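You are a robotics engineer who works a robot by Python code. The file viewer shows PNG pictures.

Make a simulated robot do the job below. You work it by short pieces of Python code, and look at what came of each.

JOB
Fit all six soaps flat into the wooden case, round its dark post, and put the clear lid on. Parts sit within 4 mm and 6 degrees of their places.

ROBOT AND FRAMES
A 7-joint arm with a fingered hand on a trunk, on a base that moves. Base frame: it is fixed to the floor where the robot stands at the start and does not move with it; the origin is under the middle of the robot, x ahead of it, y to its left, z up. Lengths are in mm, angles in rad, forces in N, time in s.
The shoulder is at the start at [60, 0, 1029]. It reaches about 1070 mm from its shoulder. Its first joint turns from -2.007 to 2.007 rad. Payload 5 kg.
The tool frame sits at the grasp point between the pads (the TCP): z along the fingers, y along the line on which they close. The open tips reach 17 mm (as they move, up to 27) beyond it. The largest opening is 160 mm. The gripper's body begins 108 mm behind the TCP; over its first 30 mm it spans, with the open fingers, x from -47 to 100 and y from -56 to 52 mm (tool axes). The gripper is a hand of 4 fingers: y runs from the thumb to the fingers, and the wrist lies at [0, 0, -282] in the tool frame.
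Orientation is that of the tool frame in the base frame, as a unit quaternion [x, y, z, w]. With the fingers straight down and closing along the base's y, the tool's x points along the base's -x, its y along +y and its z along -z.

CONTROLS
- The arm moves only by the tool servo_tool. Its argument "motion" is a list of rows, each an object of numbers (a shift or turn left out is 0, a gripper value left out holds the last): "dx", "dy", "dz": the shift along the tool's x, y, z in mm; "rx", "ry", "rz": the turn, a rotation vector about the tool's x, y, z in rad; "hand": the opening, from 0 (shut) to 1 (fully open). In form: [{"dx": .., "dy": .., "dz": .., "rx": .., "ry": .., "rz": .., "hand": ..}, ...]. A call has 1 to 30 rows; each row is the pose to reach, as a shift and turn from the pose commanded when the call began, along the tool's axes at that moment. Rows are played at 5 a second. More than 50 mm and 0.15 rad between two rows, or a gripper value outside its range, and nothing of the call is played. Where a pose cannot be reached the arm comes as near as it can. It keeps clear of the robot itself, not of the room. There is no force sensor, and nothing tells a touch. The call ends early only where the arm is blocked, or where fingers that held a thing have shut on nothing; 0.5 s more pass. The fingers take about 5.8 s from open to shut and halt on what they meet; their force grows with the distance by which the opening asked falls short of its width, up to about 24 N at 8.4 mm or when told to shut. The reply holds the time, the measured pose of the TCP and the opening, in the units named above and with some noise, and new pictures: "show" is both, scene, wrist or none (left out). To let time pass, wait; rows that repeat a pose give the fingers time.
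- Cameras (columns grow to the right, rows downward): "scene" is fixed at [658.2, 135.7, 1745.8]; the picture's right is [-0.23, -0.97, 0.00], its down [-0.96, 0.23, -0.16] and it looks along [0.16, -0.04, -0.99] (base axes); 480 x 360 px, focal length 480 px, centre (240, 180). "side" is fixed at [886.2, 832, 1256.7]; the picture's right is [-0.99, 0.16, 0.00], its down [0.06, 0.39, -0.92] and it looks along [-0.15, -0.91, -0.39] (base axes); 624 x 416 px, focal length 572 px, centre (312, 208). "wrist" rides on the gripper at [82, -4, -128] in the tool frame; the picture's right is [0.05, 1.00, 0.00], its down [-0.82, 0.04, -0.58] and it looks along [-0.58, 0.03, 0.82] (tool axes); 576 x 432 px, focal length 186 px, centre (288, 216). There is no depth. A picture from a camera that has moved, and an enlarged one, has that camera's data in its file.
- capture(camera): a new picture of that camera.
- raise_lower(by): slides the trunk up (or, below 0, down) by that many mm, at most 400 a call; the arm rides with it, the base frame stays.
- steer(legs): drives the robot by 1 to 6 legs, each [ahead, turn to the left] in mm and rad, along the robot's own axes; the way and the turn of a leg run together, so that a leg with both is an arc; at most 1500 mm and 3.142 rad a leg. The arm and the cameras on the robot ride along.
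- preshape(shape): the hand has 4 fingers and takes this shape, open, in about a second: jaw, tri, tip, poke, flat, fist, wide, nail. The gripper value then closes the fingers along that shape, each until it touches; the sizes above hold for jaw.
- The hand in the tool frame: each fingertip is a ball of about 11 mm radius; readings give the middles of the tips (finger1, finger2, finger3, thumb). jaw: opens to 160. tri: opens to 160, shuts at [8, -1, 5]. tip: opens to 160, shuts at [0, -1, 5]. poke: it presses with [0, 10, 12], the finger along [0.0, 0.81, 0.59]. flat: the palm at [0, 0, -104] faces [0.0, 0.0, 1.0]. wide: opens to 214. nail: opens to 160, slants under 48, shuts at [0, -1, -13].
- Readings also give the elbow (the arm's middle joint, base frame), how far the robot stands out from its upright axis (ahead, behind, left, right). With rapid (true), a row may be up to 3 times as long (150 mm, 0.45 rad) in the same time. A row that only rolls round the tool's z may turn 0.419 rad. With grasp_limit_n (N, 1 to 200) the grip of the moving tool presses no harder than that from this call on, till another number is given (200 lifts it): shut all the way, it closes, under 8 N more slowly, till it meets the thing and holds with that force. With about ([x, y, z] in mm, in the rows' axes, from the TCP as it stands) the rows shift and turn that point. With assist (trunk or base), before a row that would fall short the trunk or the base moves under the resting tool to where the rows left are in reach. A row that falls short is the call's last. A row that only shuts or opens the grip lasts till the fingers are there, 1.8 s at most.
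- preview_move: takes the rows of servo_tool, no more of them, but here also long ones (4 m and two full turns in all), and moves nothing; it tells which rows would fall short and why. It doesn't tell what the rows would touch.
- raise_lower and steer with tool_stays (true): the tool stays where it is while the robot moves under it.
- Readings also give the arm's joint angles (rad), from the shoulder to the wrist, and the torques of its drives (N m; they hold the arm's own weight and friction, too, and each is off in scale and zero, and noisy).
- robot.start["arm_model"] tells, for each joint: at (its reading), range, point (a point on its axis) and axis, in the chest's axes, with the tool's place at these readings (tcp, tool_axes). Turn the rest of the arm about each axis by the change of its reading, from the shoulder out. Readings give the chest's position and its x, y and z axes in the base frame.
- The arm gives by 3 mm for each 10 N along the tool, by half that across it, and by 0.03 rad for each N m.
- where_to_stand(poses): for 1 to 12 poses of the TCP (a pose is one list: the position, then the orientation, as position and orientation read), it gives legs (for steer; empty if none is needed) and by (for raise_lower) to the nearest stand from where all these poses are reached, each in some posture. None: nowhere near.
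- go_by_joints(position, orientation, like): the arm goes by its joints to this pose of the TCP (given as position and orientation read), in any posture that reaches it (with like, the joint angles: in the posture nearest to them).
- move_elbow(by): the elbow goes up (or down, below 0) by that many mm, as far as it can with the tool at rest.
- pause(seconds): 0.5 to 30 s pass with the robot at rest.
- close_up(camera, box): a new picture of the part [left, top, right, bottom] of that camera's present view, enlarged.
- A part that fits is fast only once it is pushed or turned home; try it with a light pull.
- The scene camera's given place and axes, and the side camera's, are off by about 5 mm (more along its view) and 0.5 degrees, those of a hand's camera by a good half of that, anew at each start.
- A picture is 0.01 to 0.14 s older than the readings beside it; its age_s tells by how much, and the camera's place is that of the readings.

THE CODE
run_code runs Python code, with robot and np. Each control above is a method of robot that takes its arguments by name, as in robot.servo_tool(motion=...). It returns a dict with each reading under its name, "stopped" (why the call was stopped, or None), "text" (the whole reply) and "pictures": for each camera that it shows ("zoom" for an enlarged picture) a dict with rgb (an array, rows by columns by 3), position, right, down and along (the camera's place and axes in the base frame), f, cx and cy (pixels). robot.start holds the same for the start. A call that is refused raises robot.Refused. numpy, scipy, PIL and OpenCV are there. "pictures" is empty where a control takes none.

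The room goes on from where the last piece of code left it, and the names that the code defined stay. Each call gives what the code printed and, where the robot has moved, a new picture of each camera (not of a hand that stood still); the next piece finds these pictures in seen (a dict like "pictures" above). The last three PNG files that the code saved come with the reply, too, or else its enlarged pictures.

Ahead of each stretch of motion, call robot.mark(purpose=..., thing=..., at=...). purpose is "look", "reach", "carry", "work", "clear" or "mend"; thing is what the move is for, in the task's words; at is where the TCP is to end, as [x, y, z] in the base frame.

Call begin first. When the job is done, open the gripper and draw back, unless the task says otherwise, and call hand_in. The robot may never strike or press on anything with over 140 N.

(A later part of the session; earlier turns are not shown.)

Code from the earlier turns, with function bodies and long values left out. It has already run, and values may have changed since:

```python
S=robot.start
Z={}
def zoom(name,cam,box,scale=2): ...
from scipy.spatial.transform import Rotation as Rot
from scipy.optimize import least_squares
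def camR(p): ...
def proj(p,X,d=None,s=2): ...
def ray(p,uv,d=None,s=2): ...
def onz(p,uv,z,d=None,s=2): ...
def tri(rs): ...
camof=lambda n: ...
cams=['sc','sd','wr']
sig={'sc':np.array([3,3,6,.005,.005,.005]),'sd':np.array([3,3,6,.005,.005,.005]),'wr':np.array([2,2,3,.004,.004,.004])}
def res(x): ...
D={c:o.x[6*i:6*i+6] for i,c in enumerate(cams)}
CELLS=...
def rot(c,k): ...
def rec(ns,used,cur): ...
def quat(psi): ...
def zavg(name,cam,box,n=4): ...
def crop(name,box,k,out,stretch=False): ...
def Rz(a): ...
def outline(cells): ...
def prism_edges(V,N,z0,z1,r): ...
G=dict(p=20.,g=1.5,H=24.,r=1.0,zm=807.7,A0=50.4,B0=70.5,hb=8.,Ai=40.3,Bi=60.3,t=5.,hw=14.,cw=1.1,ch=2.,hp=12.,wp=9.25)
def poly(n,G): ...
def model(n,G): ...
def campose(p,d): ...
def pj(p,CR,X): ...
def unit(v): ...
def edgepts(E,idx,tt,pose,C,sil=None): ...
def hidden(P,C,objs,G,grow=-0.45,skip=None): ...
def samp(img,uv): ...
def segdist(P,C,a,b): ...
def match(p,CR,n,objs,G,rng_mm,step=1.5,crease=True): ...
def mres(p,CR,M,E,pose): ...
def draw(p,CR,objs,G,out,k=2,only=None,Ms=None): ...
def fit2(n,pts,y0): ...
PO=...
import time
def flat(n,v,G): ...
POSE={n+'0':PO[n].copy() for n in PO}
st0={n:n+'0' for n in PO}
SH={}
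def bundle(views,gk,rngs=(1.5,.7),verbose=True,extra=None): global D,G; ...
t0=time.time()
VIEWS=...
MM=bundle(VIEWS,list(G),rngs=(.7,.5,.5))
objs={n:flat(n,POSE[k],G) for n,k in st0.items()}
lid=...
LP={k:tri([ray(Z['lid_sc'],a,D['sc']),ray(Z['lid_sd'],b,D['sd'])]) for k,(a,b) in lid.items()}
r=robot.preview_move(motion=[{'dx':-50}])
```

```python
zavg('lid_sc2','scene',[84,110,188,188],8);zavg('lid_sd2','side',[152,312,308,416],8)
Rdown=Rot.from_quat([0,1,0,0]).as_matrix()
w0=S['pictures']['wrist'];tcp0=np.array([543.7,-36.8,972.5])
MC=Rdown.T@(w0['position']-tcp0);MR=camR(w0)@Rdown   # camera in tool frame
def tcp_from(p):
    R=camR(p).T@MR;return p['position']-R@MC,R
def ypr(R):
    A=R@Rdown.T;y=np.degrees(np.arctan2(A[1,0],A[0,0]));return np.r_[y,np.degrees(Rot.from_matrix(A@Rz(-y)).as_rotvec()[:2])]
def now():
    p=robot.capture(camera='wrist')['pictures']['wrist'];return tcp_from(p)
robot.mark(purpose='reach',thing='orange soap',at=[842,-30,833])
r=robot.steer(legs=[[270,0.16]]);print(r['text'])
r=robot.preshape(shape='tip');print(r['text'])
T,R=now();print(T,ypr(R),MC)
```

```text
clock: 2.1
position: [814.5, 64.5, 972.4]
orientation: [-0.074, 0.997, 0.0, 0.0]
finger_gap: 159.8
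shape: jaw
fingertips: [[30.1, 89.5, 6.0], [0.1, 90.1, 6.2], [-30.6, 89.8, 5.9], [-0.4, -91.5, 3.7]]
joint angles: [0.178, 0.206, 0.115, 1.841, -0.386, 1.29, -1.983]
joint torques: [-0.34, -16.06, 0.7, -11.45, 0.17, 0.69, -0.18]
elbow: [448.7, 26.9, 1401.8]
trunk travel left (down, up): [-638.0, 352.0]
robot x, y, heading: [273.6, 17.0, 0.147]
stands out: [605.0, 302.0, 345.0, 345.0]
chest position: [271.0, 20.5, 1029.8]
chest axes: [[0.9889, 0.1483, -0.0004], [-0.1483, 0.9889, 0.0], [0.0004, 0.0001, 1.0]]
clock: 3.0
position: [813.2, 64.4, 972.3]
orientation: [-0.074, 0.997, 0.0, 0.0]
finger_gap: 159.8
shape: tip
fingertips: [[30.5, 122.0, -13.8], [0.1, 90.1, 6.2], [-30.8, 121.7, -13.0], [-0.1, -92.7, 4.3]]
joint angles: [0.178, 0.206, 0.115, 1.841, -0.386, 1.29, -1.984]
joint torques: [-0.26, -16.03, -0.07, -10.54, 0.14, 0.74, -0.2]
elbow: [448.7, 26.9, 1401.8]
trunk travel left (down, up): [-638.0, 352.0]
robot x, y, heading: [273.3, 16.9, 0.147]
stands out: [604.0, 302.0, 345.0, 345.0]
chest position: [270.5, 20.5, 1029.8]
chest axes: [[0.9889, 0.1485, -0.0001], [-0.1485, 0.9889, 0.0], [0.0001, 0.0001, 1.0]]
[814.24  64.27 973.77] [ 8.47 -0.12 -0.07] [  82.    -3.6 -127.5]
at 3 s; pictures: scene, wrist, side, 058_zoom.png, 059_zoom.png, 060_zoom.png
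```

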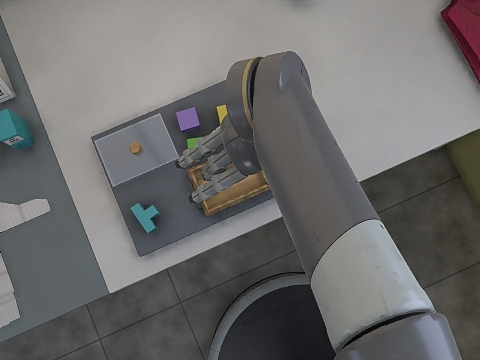

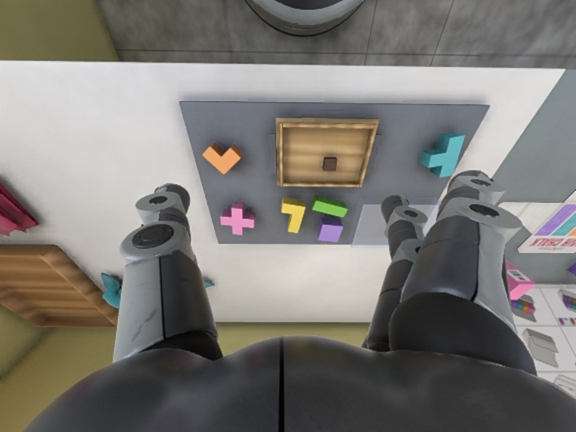

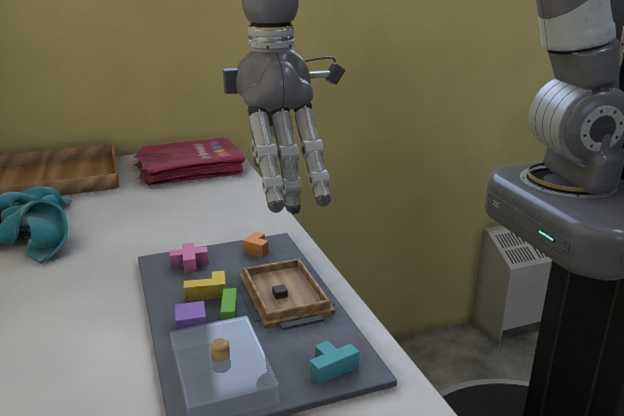

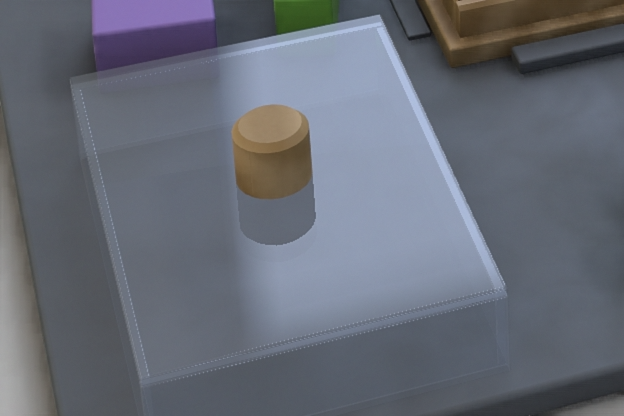

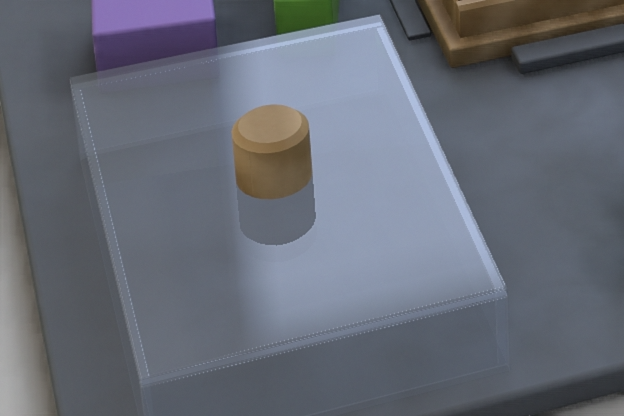

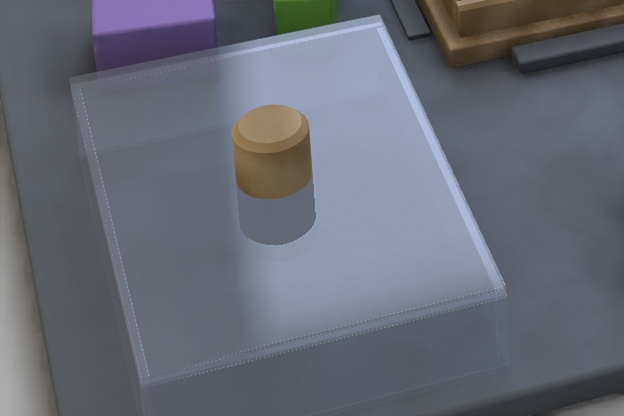

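```python
CN={'sc':'scene','sd':'side','wr':'wrist'}
LAST=r
def handocc(T,R):
    f=np.array(LAST['fingertips'],float);g=LAST['finger_gap']/2;c=[]
    c+=[((0,g+10.5,6),(0,g+10.5,-18),12.),((0,g+12,-20),(0,g*.7+35,-58),16),((0,g*.7+35,-58),(0,35,-110),19)]
    c+=[((0,-g-13,4),(0,-g-13,-18),14.),((0,-g-14,-22),(0,-g*.7-35,-58),18),((0,-g*.7-35,-58),(0,-35,-110),21)]
    for s in(-1,1): c+=[(tuple(f[0 if s>0 else 2]),(30*s,35,-110),22)]
    c+=[((0,0,-160),(0,0,-330),62),((50,0,-140),(90,0,-135),25)]
    o=[(T+R@np.array(a,float),T+R@np.array(b,float),r) for a,b,r in c]
    o.append((T+R@np.array([0,0,-290.]),np.array(LAST['elbow'],float),62))
    return o
def shot(c,pts,n=1,maxz=6.,pad=4):
    """close-up of camera c that holds the world points pts"""
    full=robot.capture(camera=CN[c])['pictures'][CN[c]];h,w=full['rgb'].shape[:2]
    uv=pj(full,campose(full,D[c]),np.array(pts,float));lo=uv.min(0)-pad;hi=uv.max(0)+pad
    k=min(1,max((hi[0]-lo[0])/w,(hi[1]-lo[1])/h,1/maxz));st=12;bw=int(np.ceil(w*k/st)*st) if c!='sd' else int(np.ceil(w*k/3)*3);bw=min(bw,w)
    if c=='sc': bw=min(w,int(np.ceil(w*k/4)*4))
    bh=bw*h//w;m=(lo+hi)/2;x0=int(np.clip(round(m[0]-bw/2),0,w-bw));y0=int(np.clip(round(m[1]-bh/2),0,h-bh))
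    p=zavg('_',CN[c],[x0,y0,x0+bw,y0+bh],n);p['occ']=handocc(*now());p['c']=c
    return p
def corners(n,pose):
    E=model(n,G)[0];return E[:,:3]@pose[0].T+pose[1]
import inspect
SHSIG=np.array([.7,.7,.7,.002,.002,.002])
from scipy.sparse import lil_matrix
def bundle(views,gk,rngs=(1.5,.7),verbose=True,extra=None):
    global G,D
    pk=sorted({k for v in views for k in v[2].values()});sk=sorted({v[3] for v in views if v[1]=='wr'})
    for s in sk: SH.setdefault(s,np.zeros(6))
    ng=len(gk);op=18+ng;osk=op+3*len(pk)
    def unpack(x):
        Dd={c:x[6*i:6*i+6] for i,c in enumerate(cams)};g=dict(G);g.update(zip(gk,x[18:op]))
        return Dd,g,{k:np.r_[x[op+3*i:op+3*i+3],POSE[k][3:]] for i,k in enumerate(pk)},{k:x[osk+6*i:osk+6*i+6] for i,k in enumerate(sk)}
    x=np.r_[np.concatenate([D[c] for c in cams]),[G[k] for k in gk],np.concatenate([POSE[k][:3] for k in pk]),np.concatenate([SH[k] for k in sk])]
    cache={}
    def mod(n,g):
        key=(n,)+tuple(g.values())
        if key not in cache: cache[key]=model(n,g)[0]
        return cache[key]
    for rg in rngs:
        Dd,g,ps,sh=unpack(x);MM=[];blocks=[]
        for p,c,st,s in views:
            CR=campose(p,Dd[c]+(sh[s] if c=='wr' else 0));objs={n:flat(n,ps[k],g) for n,k in st.items()}
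            MM.append([m for m in(match(p,CR,n,objs,g,min(rg,.7) if n=='case' else rg,step=2.) for n in st if not(n=='case' and rg>1.6)) if m])
            for M in MM[-1]:
                i=cams.index(c);j=pk.index(st[M['n']]);ids=list(range(6*i,6*i+6))+list(range(18,op))+list(range(op+3*j,op+3*j+3))
                if c=='wr': j=sk.index(s);ids+=list(range(osk+6*j,osk+6*j+6))
                def f(x,p=p,c=c,st=st,s=s,M=M):
                    Dd,g,ps,sh=unpack(x);return mres(p,campose(p,Dd[c]+(sh[s] if c=='wr' else 0)),M,mod(M['n'],g),flat(M['n'],ps[st[M['n']]],g))
                blocks.append((f,ids,True))
        def pri(x):
            Dd,g,ps,sh=unpack(x);return np.r_[np.concatenate([Dd[c]/sig[c] for c in cams]),np.concatenate([sh[k]/SHSIG for k in sk]),extra(Dd,g,ps,sh) if extra else []]
        blocks.append((pri,list(range(len(x))),False))
        for it in range(4):
            H=np.eye(len(x))*1e-6;b=np.zeros(len(x));rr=[]
            for f,ids,rob in blocks:
                r0=f(x);J=np.zeros((len(r0),len(ids)))
                for a,i in enumerate(ids):
                    y=x.copy();y[i]+=1e-5;J[:,a]=(f(y)-r0)/1e-5
                w=.35**2/(1+r0*r0/(2*max(1,np.median(r0**2)*2))) if rob else np.ones(len(r0))
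                H[np.ix_(ids,ids)]+=J.T@(J*w[:,None]);b[ids]+=J.T@(w*r0);rr.append(r0)
            x=x-np.linalg.solve(H,b)
    D,G,ps,sh=unpack(x);POSE.update(ps);SH.update(sh);sd=np.sqrt(np.diag(np.linalg.inv(H)))
    if verbose:
        rr=np.concatenate(rr[:-1]);print('n',len(rr),'mad',np.median(np.abs(rr))*1.48)
        for i,c in enumerate(cams): print(c,D[c][:3],np.degrees(D[c][3:]),'+-',sd[6*i:6*i+3])
        print(' '.join('%s=%.2f(%.2f)'%(k,G[k],sd[18+i]) for i,k in enumerate(gk)))
        for i,k in enumerate(pk): print(k,POSE[k],sd[op+3*i:][:3])
        for k in sk: print(k,SH[k][:3],np.degrees(SH[k][3:]))
    return MM
objs={n:flat(n,POSE[k],G) for n,k in st0.items()}
new=[shot('wr',np.vstack([corners(n,objs[n]) for n in g])) for g in(['case'],['orange'],['pink'],['yellow','green','purple'],['teal'])]
VIEWS+=[(p,'wr',st0,'w1') for p in new]
t0=time.time();MM=bundle(VIEWS,list(G),rngs=(3,1.,.5));print(time.time()-t0)
objs={n:flat(n,POSE[k],G) for n,k in st0.items()}
draw(new[0],campose(new[0],D['wr']+SH['w1']),objs,G,'a.png',Ms=MM[-5])
draw(new[3],campose(new[3],D['wr']+SH['w1']),objs,G,'b.png',Ms=MM[-2])
```

```text
n 4932 mad 0.4064497410423366
sc [ 0.06  0.16 -0.33] [ 0.22 -0.04  0.06] +- [1.99 1.9  3.63]
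sd [ 0.95 -0.55 -1.67] [ 0.27 -0.03 -0.14] +- [2.23 2.09 4.28]
wr [-0.16  0.2   1.21] [-0.15  0.01 -0.09] +- [1.75 1.72 2.12]
p=20.03(0.10) g=0.97(0.06) H=23.60(0.15) r=1.29(0.12) zm=809.40(2.46) A0=50.73(0.25) B0=70.81(0.34) hb=7.17(0.12) Ai=40.63(0.20) Bi=60.70(0.30) t=5.08(0.05) hw=12.52(0.11) cw=1.19(0.03) ch=1.57(0.04) hp=12.92(0.29) wp=9.40(0.07)
case0 [809.92 120.    10.84] [1.95 1.81 0.13]
green0 [890.82 155.52  -4.86] [2.16 1.9  0.16]
orange0 [849.55 -25.09 -37.74] [2.16 1.89 0.23]
pink0 [950.15   0.62   3.85] [2.45 1.95 0.15]
purple0 [933.35 163.07   4.11] [2.3  1.95 0.2 ]
teal0 [771.48 298.14  23.22] [1.82 2.08 0.17]
yellow0 [904.05 103.61   0.29] [2.23 1.88 0.17]
w0 [-0.02  0.02  0.07] [-0.04  0.   -0.02]
w1 [0. 0. 0.] [0. 0. 0.]
5.965674877166748
at 3 s; pictures: a.png, b.png
```

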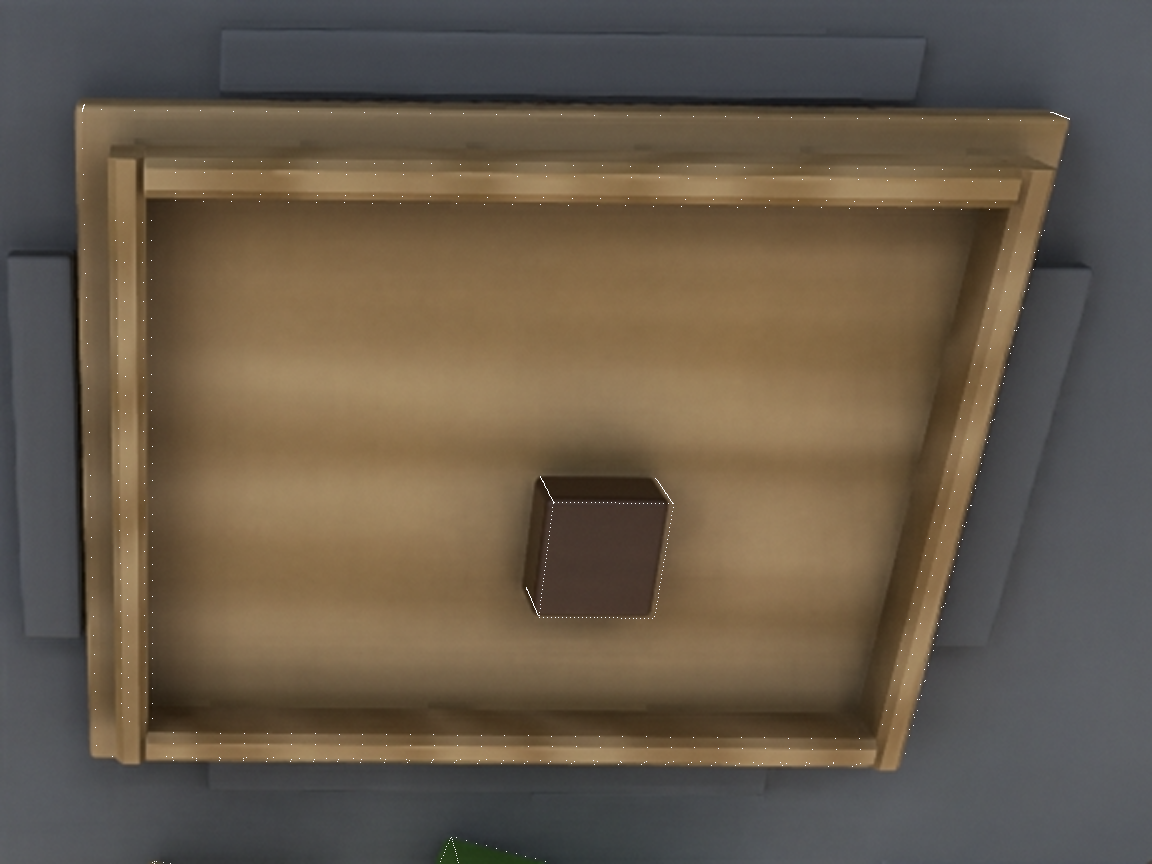

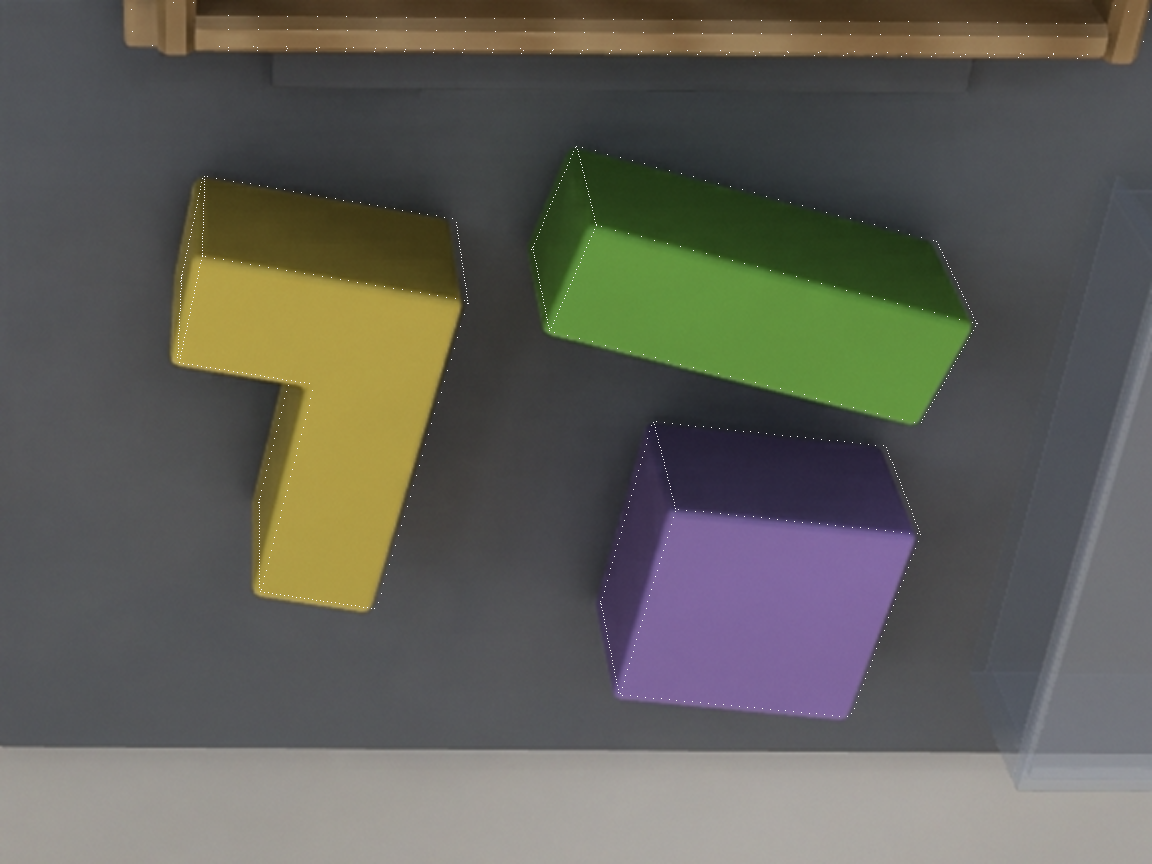

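```python
_shot=shot
def shot(c,pts,n=1,maxz=6.,pad=4):
    p=_shot(c,pts,n,maxz,pad)
    if c=='wr': p['occ']=p['occ'][:8]
    return p
for p in new: p['occ']=p['occ'][:8]
MM=bundle(VIEWS,list(G),rngs=(2,1.,.5))
CMD=[np.array([814.0,64.4,972.7]),Rz(8.48)@Rdown];HAND=[160.]
LOG=[]
def Rt(psi): return Rz(psi)@Rdown
def mkrows(ps):
    T0,R0=CMD;rows=[]
    for T,R,g in ps:
        d=R0.T@(np.array(T)-T0);w=Rot.from_matrix(R0.T@R).as_rotvec()
        row=dict(zip(('dx','dy','dz','rx','ry','rz'),map(float,np.r_[d,w])))
        if g is not None: row['hand']=float(np.clip(g/160,0,1))
        rows.append(row)
    return rows
def play(ps,**kw):
    global LAST
    r=robot.servo_tool(motion=mkrows(ps),**kw);LAST=r
    CMD[0],CMD[1]=np.array(ps[-1][0],float),ps[-1][1]
    T,R=now();LOG.append((CMD[0].copy(),CMD[1].copy(),r['position'],T,R))
    print('stopped',r['stopped'],'t',r['clock'],'cmd',CMD[0],ypr(CMD[1]),'read',r['position'],'cam',T,ypr(R),'gap',r['finger_gap'])
    print('  tips',r['fingertips'],'q',r['joint angles'],'tq',r['joint torques'],'trunk',r['trunk travel left (down, up)'])
    return r
def ss(s,a=0.,b=1.,k=.3):
    """trapezoid-speed ramp from 0 to 1 between a and b"""
    u=np.clip((s-a)/(b-a),0,1);v=1/(1-k)
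    return float(v*u*u/(2*k) if u<k else 1-v*(1-u)**2/(2*k) if u>1-k else v*(u-k/2))
def path(ctrl,R1,dpsi=None,gap=None,n=None,ya=0.,yb=1.,ga=0.,vmax=32):
    """smooth B-spline through control points from the commanded pose; turn between shares ya..yb"""
    from scipy.interpolate import BSpline
    T0,R0=CMD;P=np.array([T0]+[np.array(c,float) for c in ctrl]);k=min(2,len(P)-1)
    sp=BSpline(np.r_[[0]*k,np.linspace(0,1,len(P)-k+1),[1]*k],P,k)
    if dpsi is None: dpsi=(ypr(R1)[0]-ypr(R0)[0]+180)%360-180
    rest=Rot.from_matrix((Rz(dpsi)@R0).T@R1).as_rotvec()
    for m in range(n or 3,31):
        ps=[]
        for i in range(1,m+1):
            s=i/m;y=ss(s,ya,yb,.15)
            ps.append((sp(ss(s,k=.2)),Rz(dpsi*y)@R0@Rot.from_rotvec(rest*y).as_matrix(),gap if s>=ga else None))
        Q=[(T0,R0,0)]+ps
        if all(np.linalg.norm(a[0]-b[0])<=vmax and Rot.from_matrix(a[1].T@b[1]).magnitude()<=.147 for a,b in zip(Q,Q[1:])): return ps
    raise ValueError('too long')
def gp(n,key,off):
    R,T=flat(n,POSE[key],G);return T+R@np.array([off[0],off[1],G['H']])
g=gp('orange','orange0',(-4.5,-10));psi=POSE['orange0'][2];print(g,psi)
ps=path([g+[0,0,70],g+[0,0,32]],Rt(psi),gap=52,n=17)
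print(robot.preview_move(motion=mkrows(ps))['text'])
robot.mark(purpose='reach',thing='orange soap',at=[float(a) for a in g])
r=play(ps)
objs={n:flat(n,POSE[k],G) for n,k in st0.items()}
a=shot('wr',np.vstack([corners('orange',objs['orange']),CMD[0]+CMD[1]@[0,50,0],CMD[0]+CMD[1]@[0,-50,0]]));draw(a,campose(a,D['wr']),objs,G,'a.png')
b=shot('sd',np.vstack([corners('orange',objs['orange']),CMD[0]+CMD[1]@[0,50,-30],CMD[0]+CMD[1]@[0,-50,-30]]));draw(b,campose(b,D['sd']),objs,G,'b.png')
```

```text
n 7045 mad 0.512315730020782
sc [1.14 1.12 0.75] [0.15 0.04 0.04] +- [1.85 1.79 2.72]
sd [ 0.58 -1.33 -0.76] [ 0.28 -0.05 -0.14] +- [1.93 1.95 2.74]
wr [0.26 0.59 2.08] [-0.16 -0.05 -0.11] +- [1.68 1.62 2.04]
p=20.00(0.07) g=0.97(0.05) H=23.53(0.11) r=1.22(0.09) zm=810.28(2.19) A0=50.77(0.16) B0=70.63(0.22) hb=7.49(0.09) Ai=40.58(0.13) Bi=60.59(0.19) t=5.04(0.03) hw=12.19(0.08) cw=1.17(0.02) ch=1.62(0.03) hp=12.36(0.21) wp=9.38(0.05)
case0 [809.9  120.12  10.82] [1.74 1.68 0.12]
green0 [890.69 155.54  -4.9 ] [1.82 1.72 0.14]
orange0 [849.4  -24.7  -37.86] [1.89 1.82 0.17]
pink0 [949.85   0.98   3.83] [2.   1.85 0.13]
purple0 [933.17 163.06   4.17] [1.88 1.75 0.17]
teal0 [771.57 297.9   23.2 ] [1.64 1.7  0.15]
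yellow0 [903.87 103.73   0.27] [1.86 1.74 0.14]
w0 [-0.07  0.2  -0.36] [-0.    0.05 -0.02]
w1 [ 0.1  -0.13  0.47] [-0.04 -0.07 -0.01]
[839.71 -29.83 833.82] -37.860234359082085
every row is in reach
fingertips at the last pose, as now bent (base frame): [[891.0, 85.0, 879.0], [895.0, 41.0, 860.0], [938.0, 48.0, 879.0], [783.0, -103.0, 862.0]]
stopped None t 6.8 cmd [839.71 -29.83 865.82] [-37.86   0.     0.  ] read [838.9, -30.4, 865.8] cam [839.5  -30.22 865.89] [-37.95   0.03  -0.01] gap 52.5
  tips [[30.5, 122.0, -13.8], [0.4, 35.8, 5.9], [-30.1, 122.9, -13.5], [0.1, -38.7, 3.9]] q [0.213, 0.396, -0.063, 1.873, -0.237, 1.019, -1.326] tq [-0.46, -19.14, -0.33, -10.59, 0.03, 0.54, -0.25] trunk [-638.0, 352.0]
at 7 s; pictures: scene, wrist, side, a.png, b.png
```

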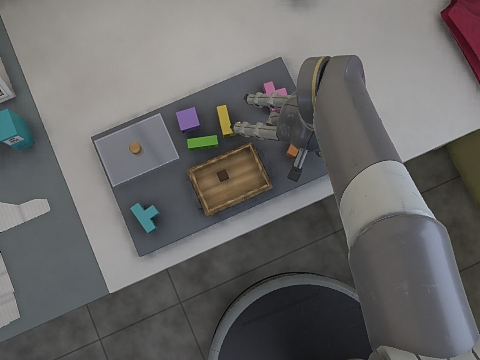

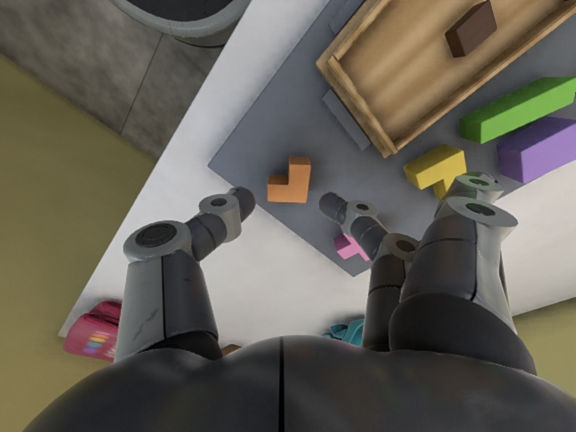

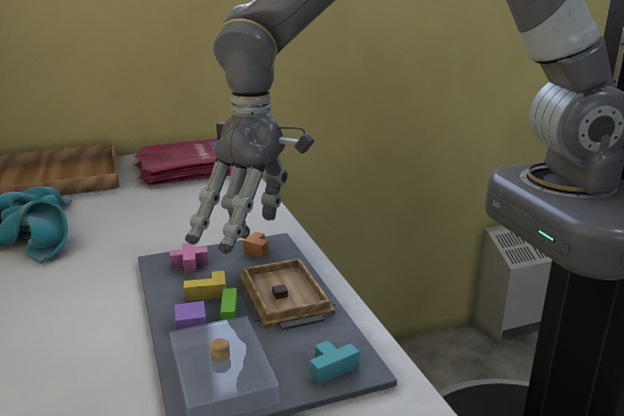

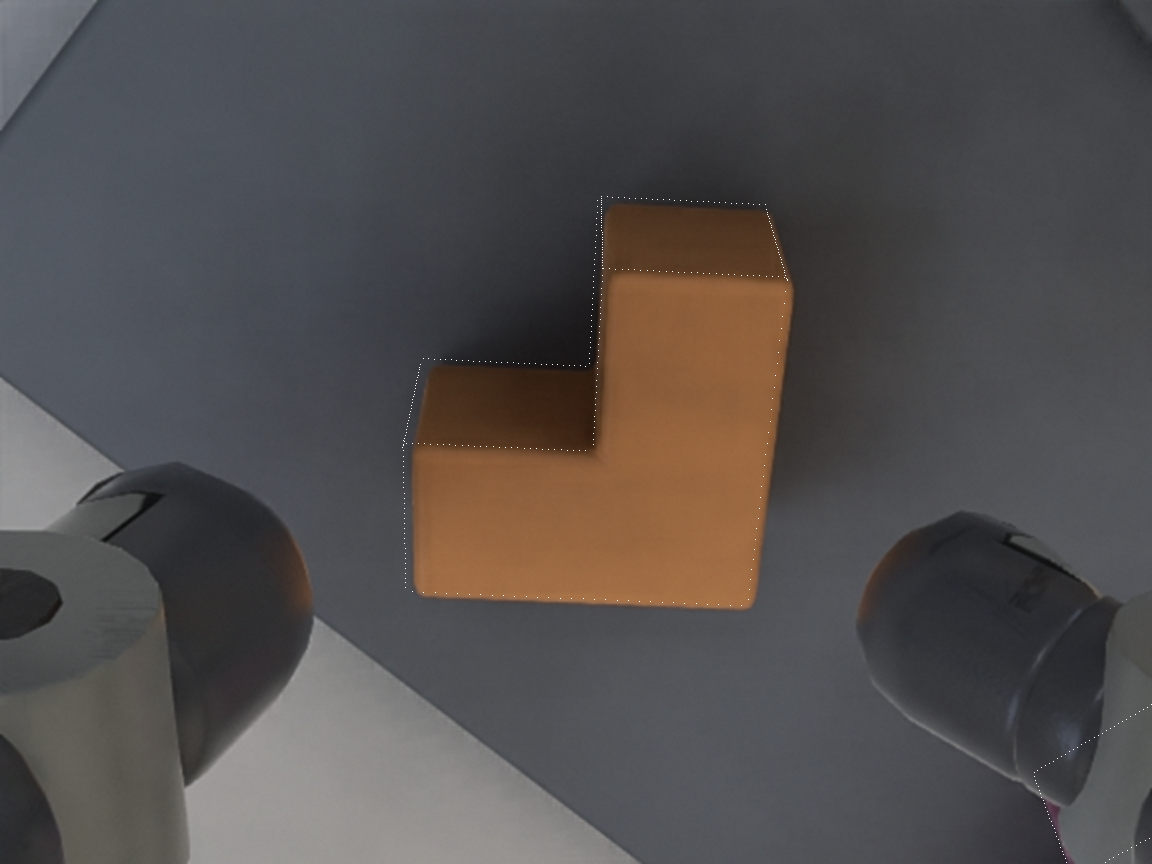

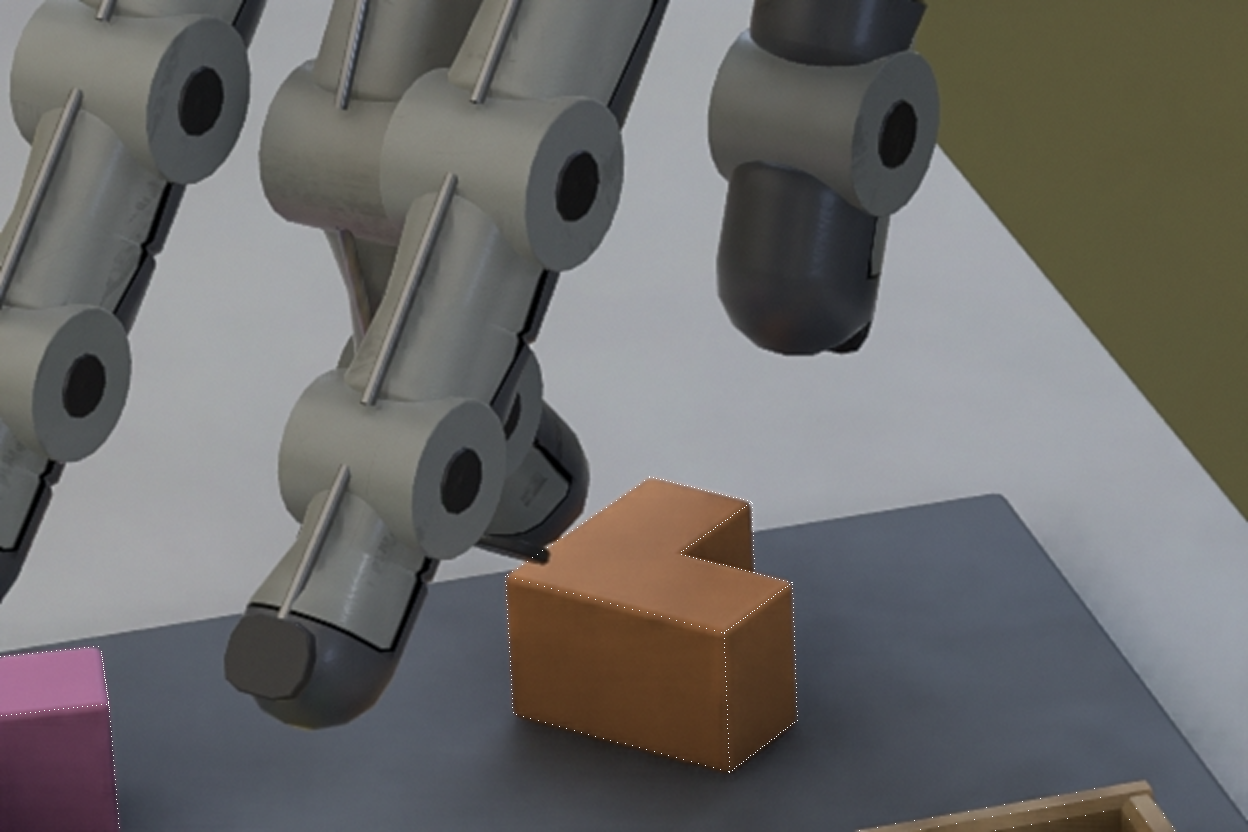

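```python
Z['h_w2']=a;Z['h_s2']=b;TW2=now()
new=[a]+[shot('wr',np.vstack([corners(n,objs[n]) for n in g_])) for g_ in(['case'],['yellow'],['green','purple'])]
VIEWS+=[(p,'wr',st0,'w2') for p in new]
MM=bundle(VIEWS,list(G),rngs=(2.5,1.,.5))
T,R=now()
c=shot('wr',[T+R@np.array(v,float) for v in[(12,22,20),(14,80,-25),(-14,30,0),(0,85,-50)]],n=3);Z['f_w2']=c
crop('f_w2',[0,0,576,432],2,'a.png',True)
c=shot('sd',[T+R@np.array(v,float) for v in[(20,22,25),(14,80,-25),(-24,30,0),(-20,75,-30)]],n=3,maxz=10);Z['f_s2']=c
crop('f_s2',[0,0,624,416],2,'b.png',True)
for nm,cc in(('h_w2','wr'),('h_s2','sd'),('f_w2','wr'),('f_s2','sd')):
    p=Z[nm];CR=campose(p,D[cc]);X=np.array([T+R@np.array(v) for v in [(30,122.3,-13.5),(0,36.2,6.2),(0,-38.4,3.9)]])
    print(nm,(pj(p,CR,X)*2).tolist(),2*p['f']/((X-CR[0])@CR[1][2]))
```

```text
n 7901 mad 0.5684762166302978
sc [ 1.59 -0.27  0.1 ] [0.19 0.04 0.08] +- [1.57 1.46 2.54]
sd [ 0.11 -0.94 -1.51] [ 0.29 -0.03 -0.13] +- [1.79 1.86 2.61]
wr [-0.77  0.76  2.46] [-0.18 -0.09 -0.08] +- [1.   1.28 1.73]
p=20.03(0.05) g=0.97(0.05) H=23.64(0.09) r=1.26(0.08) zm=809.18(2.03) A0=50.81(0.13) B0=70.74(0.18) hb=7.42(0.09) Ai=40.65(0.10) Bi=60.66(0.15) t=5.04(0.03) hw=12.37(0.08) cw=1.15(0.02) ch=1.63(0.03) hp=12.36(0.20) wp=9.41(0.05)
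case0 [810.74 119.58  10.85] [1.04 1.11 0.1 ]
green0 [891.68 155.07  -4.91] [1.12 1.19 0.12]
orange0 [850.43 -25.54 -37.8 ] [1.05 1.04 0.15]
pink0 [951.03   0.24   3.87] [1.17 1.11 0.12]
purple0 [934.24 162.61   4.23] [1.17 1.22 0.16]
teal0 [772.26 297.64  23.22] [1.12 1.35 0.14]
yellow0 [904.89 103.16   0.3 ] [1.12 1.14 0.12]
w0 [-0.05  0.01 -0.31] [ 0.    0.08 -0.03]
w1 [ 0.17 -0.07  0.86] [-0.03 -0.05 -0.01]
w2 [-0.21  0.15 -0.42] [-0.02 -0.05  0.02]
h_w2 [[2190.9209092486763, 482.3860644315238], [964.7195610199219, 630.7319294818699], [176.79458274808172, 609.6098064662781]] [12.96 10.42 10.72]
h_s2 [[314.3841380670817, 638.6385566131225], [514.7740362986358, 473.5068446245408], [796.5350173903913, 272.78519900819606]] [7.76 7.   6.58]
f_w2 [[1440.5209092486762, 141.98606443152383], [214.31956101992188, 290.33192948186985], [-573.6054172519182, 269.20980646627805]] [12.96 10.42 10.72]
f_s2 [[375.5039521574745, 748.8780869069469], [728.5721651189594, 457.93149244483857], [1225.008597066187, 104.27877169460623]] [13.68 12.33 11.59]
at 7 s; pictures: a.png, b.png
```

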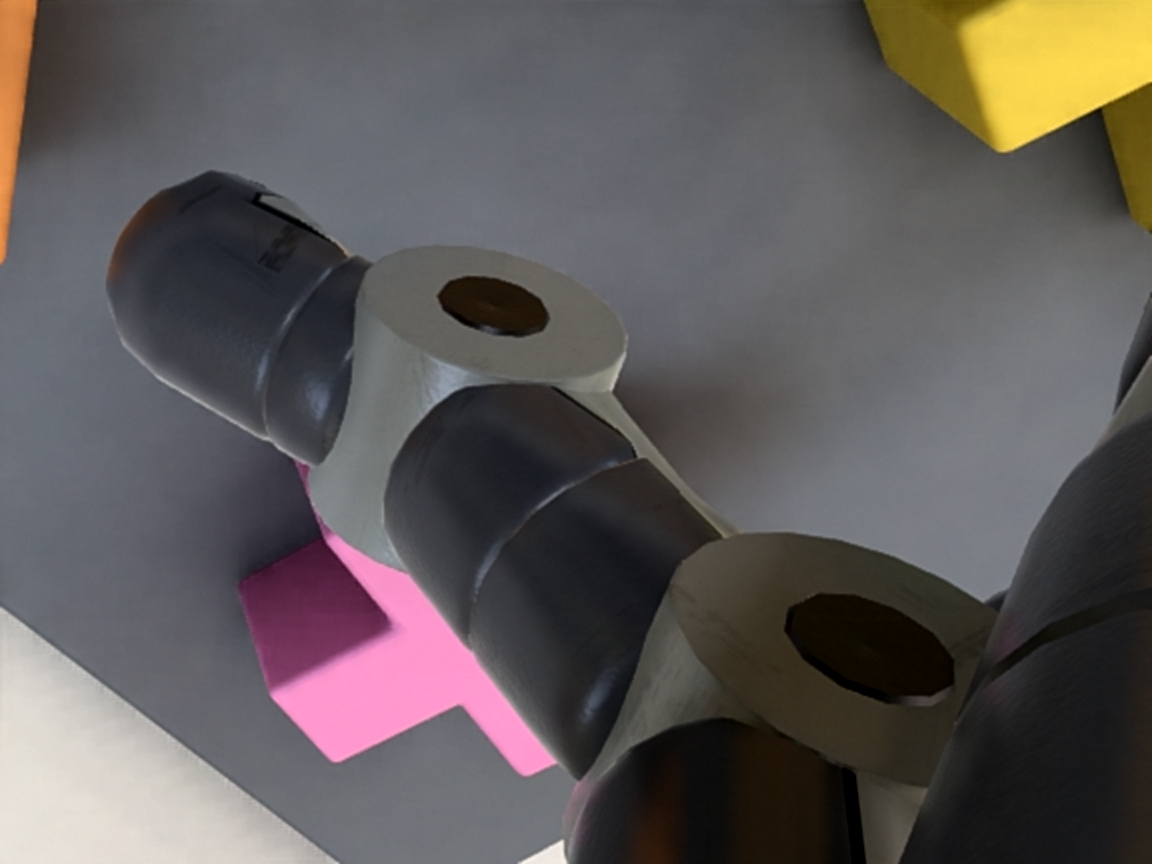

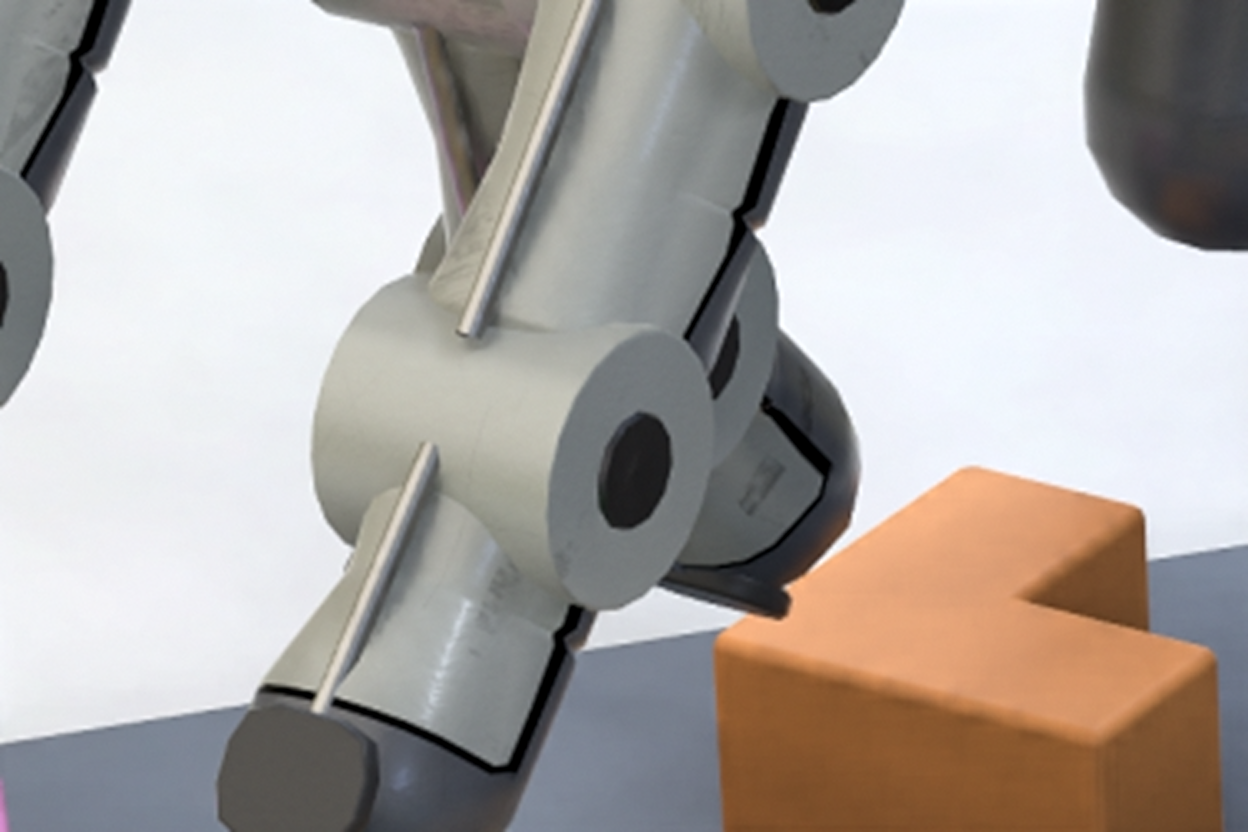

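```python
def ontoolx(p,c,uv,x,TR,s=2):
    C,v=ray(p,uv,D[c],s);T,R=TR;C=R.T@(C-T);v=R.T@v;return C+v*(x-C[0])/v[0]
for x in(12,13.5):
    print('DIP',ontoolx(Z['f_w2'],'wr',(493,306),x,TW2),'PIP',ontoolx(Z['f_w2'],'wr',(869,647),x+1,TW2))
print('DIP side',ontoolx(Z['f_s2'],'sd',(708,352),13,TW2))
for x in(0,3,6): print('nail',ontoolx(Z['f_s2'],'sd',(786,612),x,TW2),ontoolx(Z['f_s2'],'sd',(668,586),x,TW2),'thumbnail',ontoolx(Z['h_s2'],'sd',(857,350),x,TW2))
print('thumb joint',ontoolx(Z['h_s2'],'sd',(898,133),15,TW2),ontoolx(seen['wrist'],'wr',(218.5,202),15,TW2,s=1))
```

```text
DIP [ 12.    53.   -14.21] PIP [ 13.    62.67 -54.14]
DIP [ 13.5   51.74 -16.68] PIP [ 14.5   61.17 -55.75]
DIP side [ 13.    55.87 -14.31]
nail [ 0.   29.45 23.09] [-0.   45.34 13.8 ] thumbnail [  0.   -54.63  23.34]
nail [ 3.   33.58 20.57] [ 3.   49.37 11.33] thumbnail [  3.   -49.99  20.82]
nail [ 6.   37.71 18.05] [ 6.   53.41  8.87] thumbnail [  6.   -45.35  18.3 ]
thumb joint [ 15.   -44.59 -19.84] [ 15.   -46.18 -20.57]
at 7 s; pictures: none, as the robot has not moved
```

```python
def handocc(T,R):
    f=np.array(LAST['fingertips'],float);g=LAST['finger_gap']/2;c=[]
    c+=[((0,g+10,6),(0,g+29,-13),11.5),((-4,g+29,-13),(4,g+29,-13),16),((0,g+29,-13),(0,g*.6+47,-55),15),((0,g*.6+47,-55),(0,35,-110),20)]
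    c+=[((0,-g-12,4),(0,-g-21,-20),14.),((0,-g-21,-20),(0,-75,-58),20),((0,-75,-58),(0,-35,-110),23)]
    for s in(-1,1): c+=[(tuple(f[0 if s>0 else 2]),(30*s,35,-110),22)]
    c+=[((0,0,-160),(0,0,-330),62),((50,0,-140),(90,0,-135),25)]
    o=[(T+R@np.array(a,float),T+R@np.array(b,float),r) for a,b,r in c]
    o.append((T+R@np.array([0,0,-290.]),np.array(LAST['elbow'],float),62))
    return o
def shot(c,pts,n=1,maxz=6.,pad=4):
    p=_shot(c,pts,n,maxz,pad)
    if c=='wr': p['occ']=p['occ'][:9]
    return p
g=gp('orange','orange0',(-4.5,-10));psi=POSE['orange0'][2]
robot.mark(purpose='reach',thing='orange soap',at=[float(a) for a in g])
ps=path([g+[0,0,16],g],Rt(psi),n=5)+[(g,Rt(psi),0)]
r=play(ps,grasp_limit_n=12)
objs={n:flat(n,POSE[k],G) for n,k in st0.items()}
def around(n,pose,w=45): return np.vstack([corners(n,pose),CMD[0]+CMD[1]@[0,w,0],CMD[0]+CMD[1]@[0,-w,0]])
a=shot('wr',around('orange',objs['orange']));draw(a,campose(a,D['wr']),objs,G,'a.png')
b=shot('sd',around('orange',objs['orange']));draw(b,campose(b,D['sd']),objs,G,'b.png')
```

```text
stopped None t 9.5 cmd [840.75 -30.69 832.82] [-37.8   0.    0. ] read [840.6, -30.1, 833.2] cam [841.12 -30.91 833.42] [-37.86   0.03  -0.12] gap 35.1
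  tips [[29.6, 113.1, -4.5], [0.3, 26.1, 5.6], [-29.6, 109.6, -3.6], [0.1, -30.9, 3.7]] q [0.218, 0.45, -0.058, 1.892, -0.208, 0.932, -1.306] tq [0.02, -19.43, -0.29, -9.68, 0.02, 0.61, -0.11] trunk [-638.0, 352.0]
at 10 s; pictures: scene, wrist, side, a.png, b.png
```

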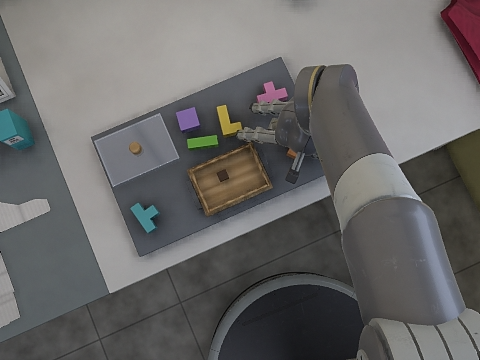

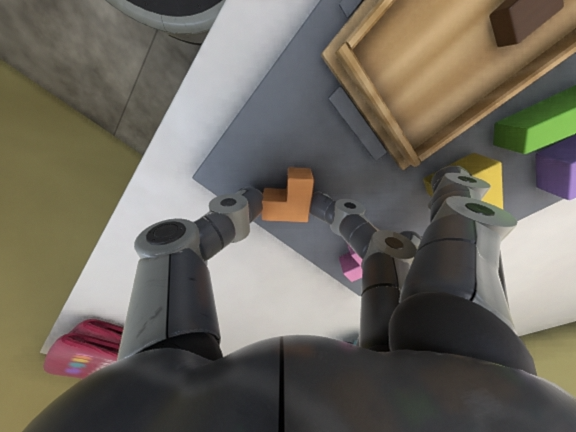

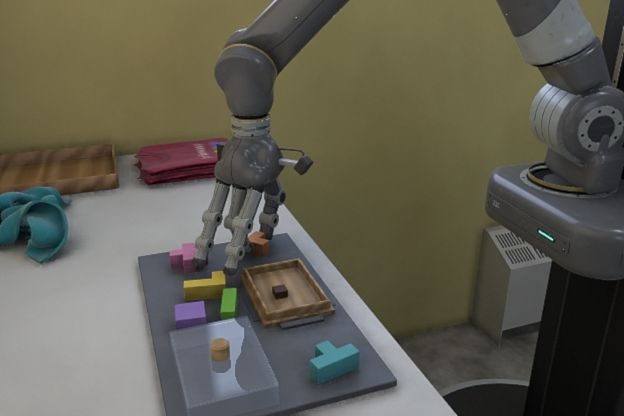

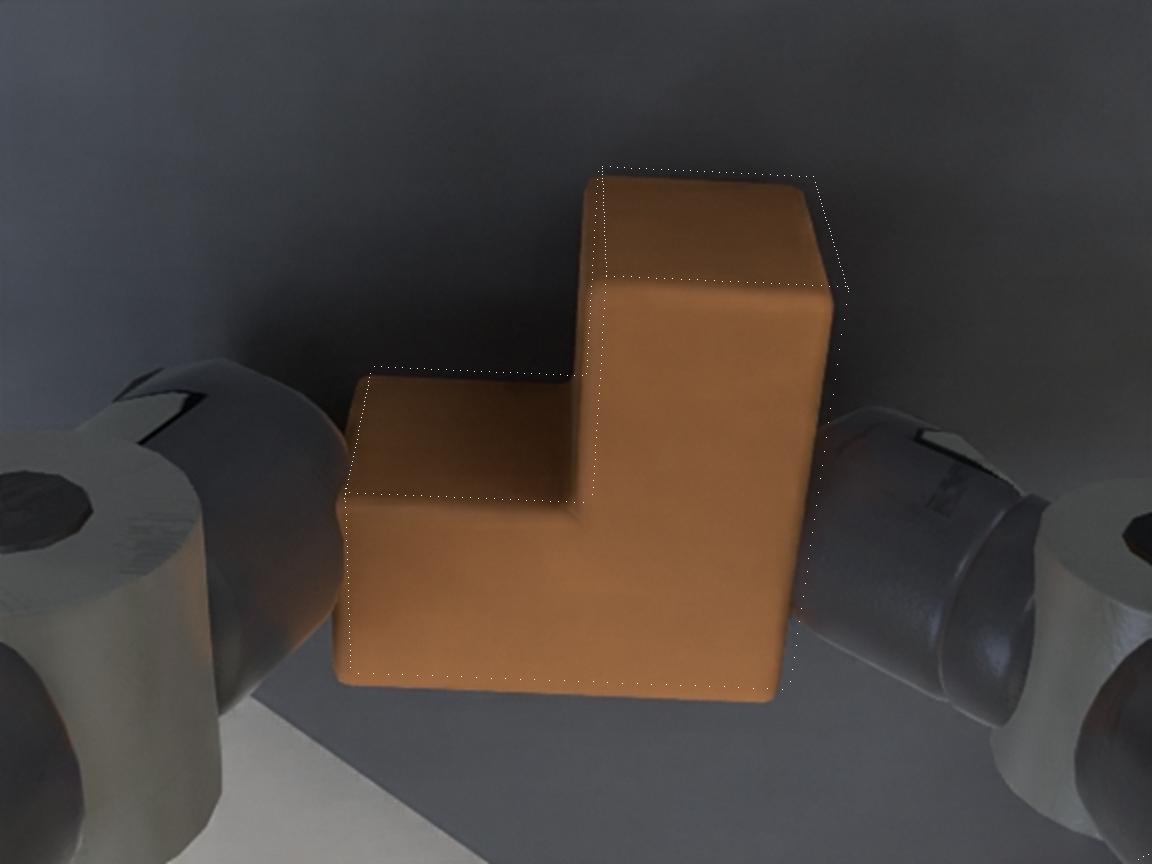

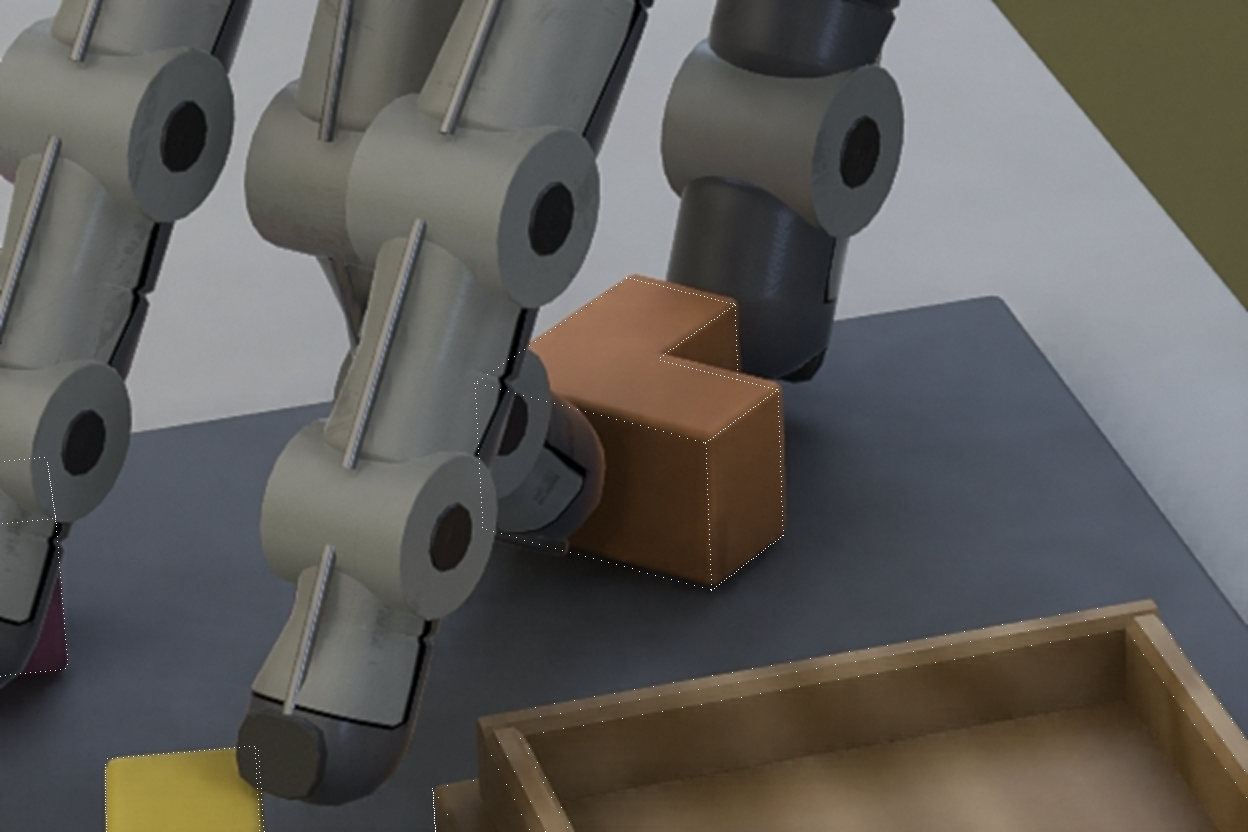

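```python
W={n:flat(n,POSE[k],G) for n,k in st0.items()}
CEN={n:np.r_[np.mean(CELLS[n],0)*20,12] for n in CELLS};CEN['case']=np.zeros(3)
def moved(n,pose,x):
    R,T=pose;c=T+R@CEN[n];R2=Rot.from_rotvec(x[3:]).as_matrix()@R;return R2,c+x[:3]-R2@CEN[n]
FREE=np.array([3,3,3,.1,.1,.1]);FLAT=np.array([2,2,.01,1e-4,1e-4,.05]);CASE=np.array([.5,.5,.01,1e-4,1e-4,.005])
def fit(pics,free,rngs=(2.5,1.2,.6,.4),W_=None):
    Wd=W if W_ is None else W_
    ks=list(free);x=np.zeros(6+6*len(ks));sg=np.r_[SHSIG*1.3,np.concatenate([free[k] for k in ks]) if ks else []];Es={n:model(n,G)[0] for n in Wd}
    def st(x): return {n:(moved(n,Wd[n],x[6+6*ks.index(n):][:6]) if n in ks else Wd[n]) for n in Wd}
    def cr(p,x): return campose(p,D[p['c']]+(x[:6] if p['c']=='wr' else 0))
    for rg in rngs:
        o=st(x);MM=[[m for m in(match(p,cr(p,x),n,o,G,min(rg,1.2) if n=='case' else rg,step=1.5) for n in o) if m] for p in pics]
        if rg>1:   # only the case's plain outer edges and post while still coarse
            for Ms in MM:
                for M in Ms:
                    if M['n']=='case': M['w']=M['w']*np.where(Es['case'][M['idx'],12]>0,1,.1)
        def f(x):
            o=st(x);return np.concatenate([mres(p,cr(p,x),M,Es[M['n']],o[M['n']]) for p,Ms in zip(pics,MM) for M in Ms])
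        for it in range(5):
            r0=f(x);J=np.array([(f(x+np.eye(len(x))[i]*1e-5)-r0)/1e-5 for i in range(len(x))]).T
            w=.35**2/(1+r0*r0/(2*max(1,np.median(r0**2)*2,(rg*3)**2 if it<2 else 0)))
            H=J.T@(J*w[:,None])+np.diag(1/sg**2);x=x-np.linalg.solve(H,J.T@(w*r0)+x/sg**2)
    sd=np.sqrt(np.diag(np.linalg.inv(H)));Wd.update(st(x))
    for p,Ms in zip(pics,MM): p['CR']=cr(p,x);p['Ms']=Ms
    print('fit n',len(r0),'mad %.2f'%(np.median(np.abs(r0))*1.48),'shot',x[:3],np.degrees(x[3:6]),'+-',sd[:3])
    for i,k in enumerate(ks): print('  ',k,pdesc(Wd[k]),'+-',sd[6+6*i:][:3],np.degrees(sd[9+6*i:][:3]))
    pw=[p for p in pics if p['c']=='wr']
    if pw:
        C,Rc=campose(pw[0],x[:6]);R=Rc.T@MR;T=C-R@MC;print('   tcp',T,ypr(R),'minus cmd',T-CMD[0]);return T,R
def pdesc(pose):
    R,T=pose;y=np.degrees(np.arctan2(R[1,0],R[0,0]));return np.r_[T,y,np.degrees(Rot.from_matrix(R@Rz(-y)).as_rotvec()[:2])]
def show(pics,names='abc'):
    for p,k in zip(pics,names): draw(p,p.get('CR') or campose(p,D[p['c']]),W,G,k+'.png',Ms=p.get('Ms'))
TG={'purple':(1,3,0),'green':(1,2,5),'yellow':(3,3,4),'orange':(2,0,0),'pink':(0,1,2),'teal':(1,0,4)}
def target(n,dz=0,da=0,db=0):
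    k,i,j=TG[n];Rc,Tc=W['case'];return Rc@Rz(90*k),Tc+Rc@np.array([(i-1.5)*G['p']+da,(j-2.5)*G['p']+db,G['hb']+dz])
def err(n):
    Rc=W['case'][0];Rg,Tg=target(n);R,T=W[n];c=CEN[n]*[1,1,0]
    d=Rc.T@(T+R@c-Tg-Rg@c);w=np.degrees(Rc.T@Rot.from_matrix(R@Rg.T).as_rotvec());print('   err',n,'a,b,z',d,'rot',w);return d,w
def inhand(n,TR): T,R=TR;return R.T@W[n][0],R.T@(W[n][1]-T)
def toolfor(pose,ih): R=pose[0]@ih[0].T;return pose[1]-R@ih[1],R
pics=[shot('wr',corners('orange',W['orange'])),shot('wr',corners('case',W['case'])),shot('sd',corners('orange',W['orange'])),shot('sc',corners('orange',W['orange'])),shot('sc',corners('yellow',W['yellow'])),shot('wr',corners('green',W['green']))]
TR=fit(pics,{'orange':FREE,'yellow':FLAT});IH=inhand('orange',TR);print(IH[1],np.degrees(Rot.from_matrix(Rdown@IH[0]).as_rotvec()))
show(pics[:2])
```

```text
fit n 1997 mad 0.57 shot [ 0.38 -0.87  0.67] [-0.04  0.   -0.01] +- [0.08 0.17 0.13]
   orange [849.78 -26.13 809.71 -37.93   0.11  -0.25] +- [0.07 0.09 0.1 ] [0.29 0.33 0.18]
   yellow [904.92 103.19 809.18   0.23  -0.    -0.  ] +- [0.06 0.05 0.01] [0.01 0.01 0.15]
   tcp [841.   -30.38 832.32] [-37.88   0.06  -0.1 ] minus cmd [ 0.26  0.31 -0.5 ]
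[-4.31  8.71 22.63] [ 0.13 -0.09 -0.05]
at 10 s; pictures: a.png, b.png
```

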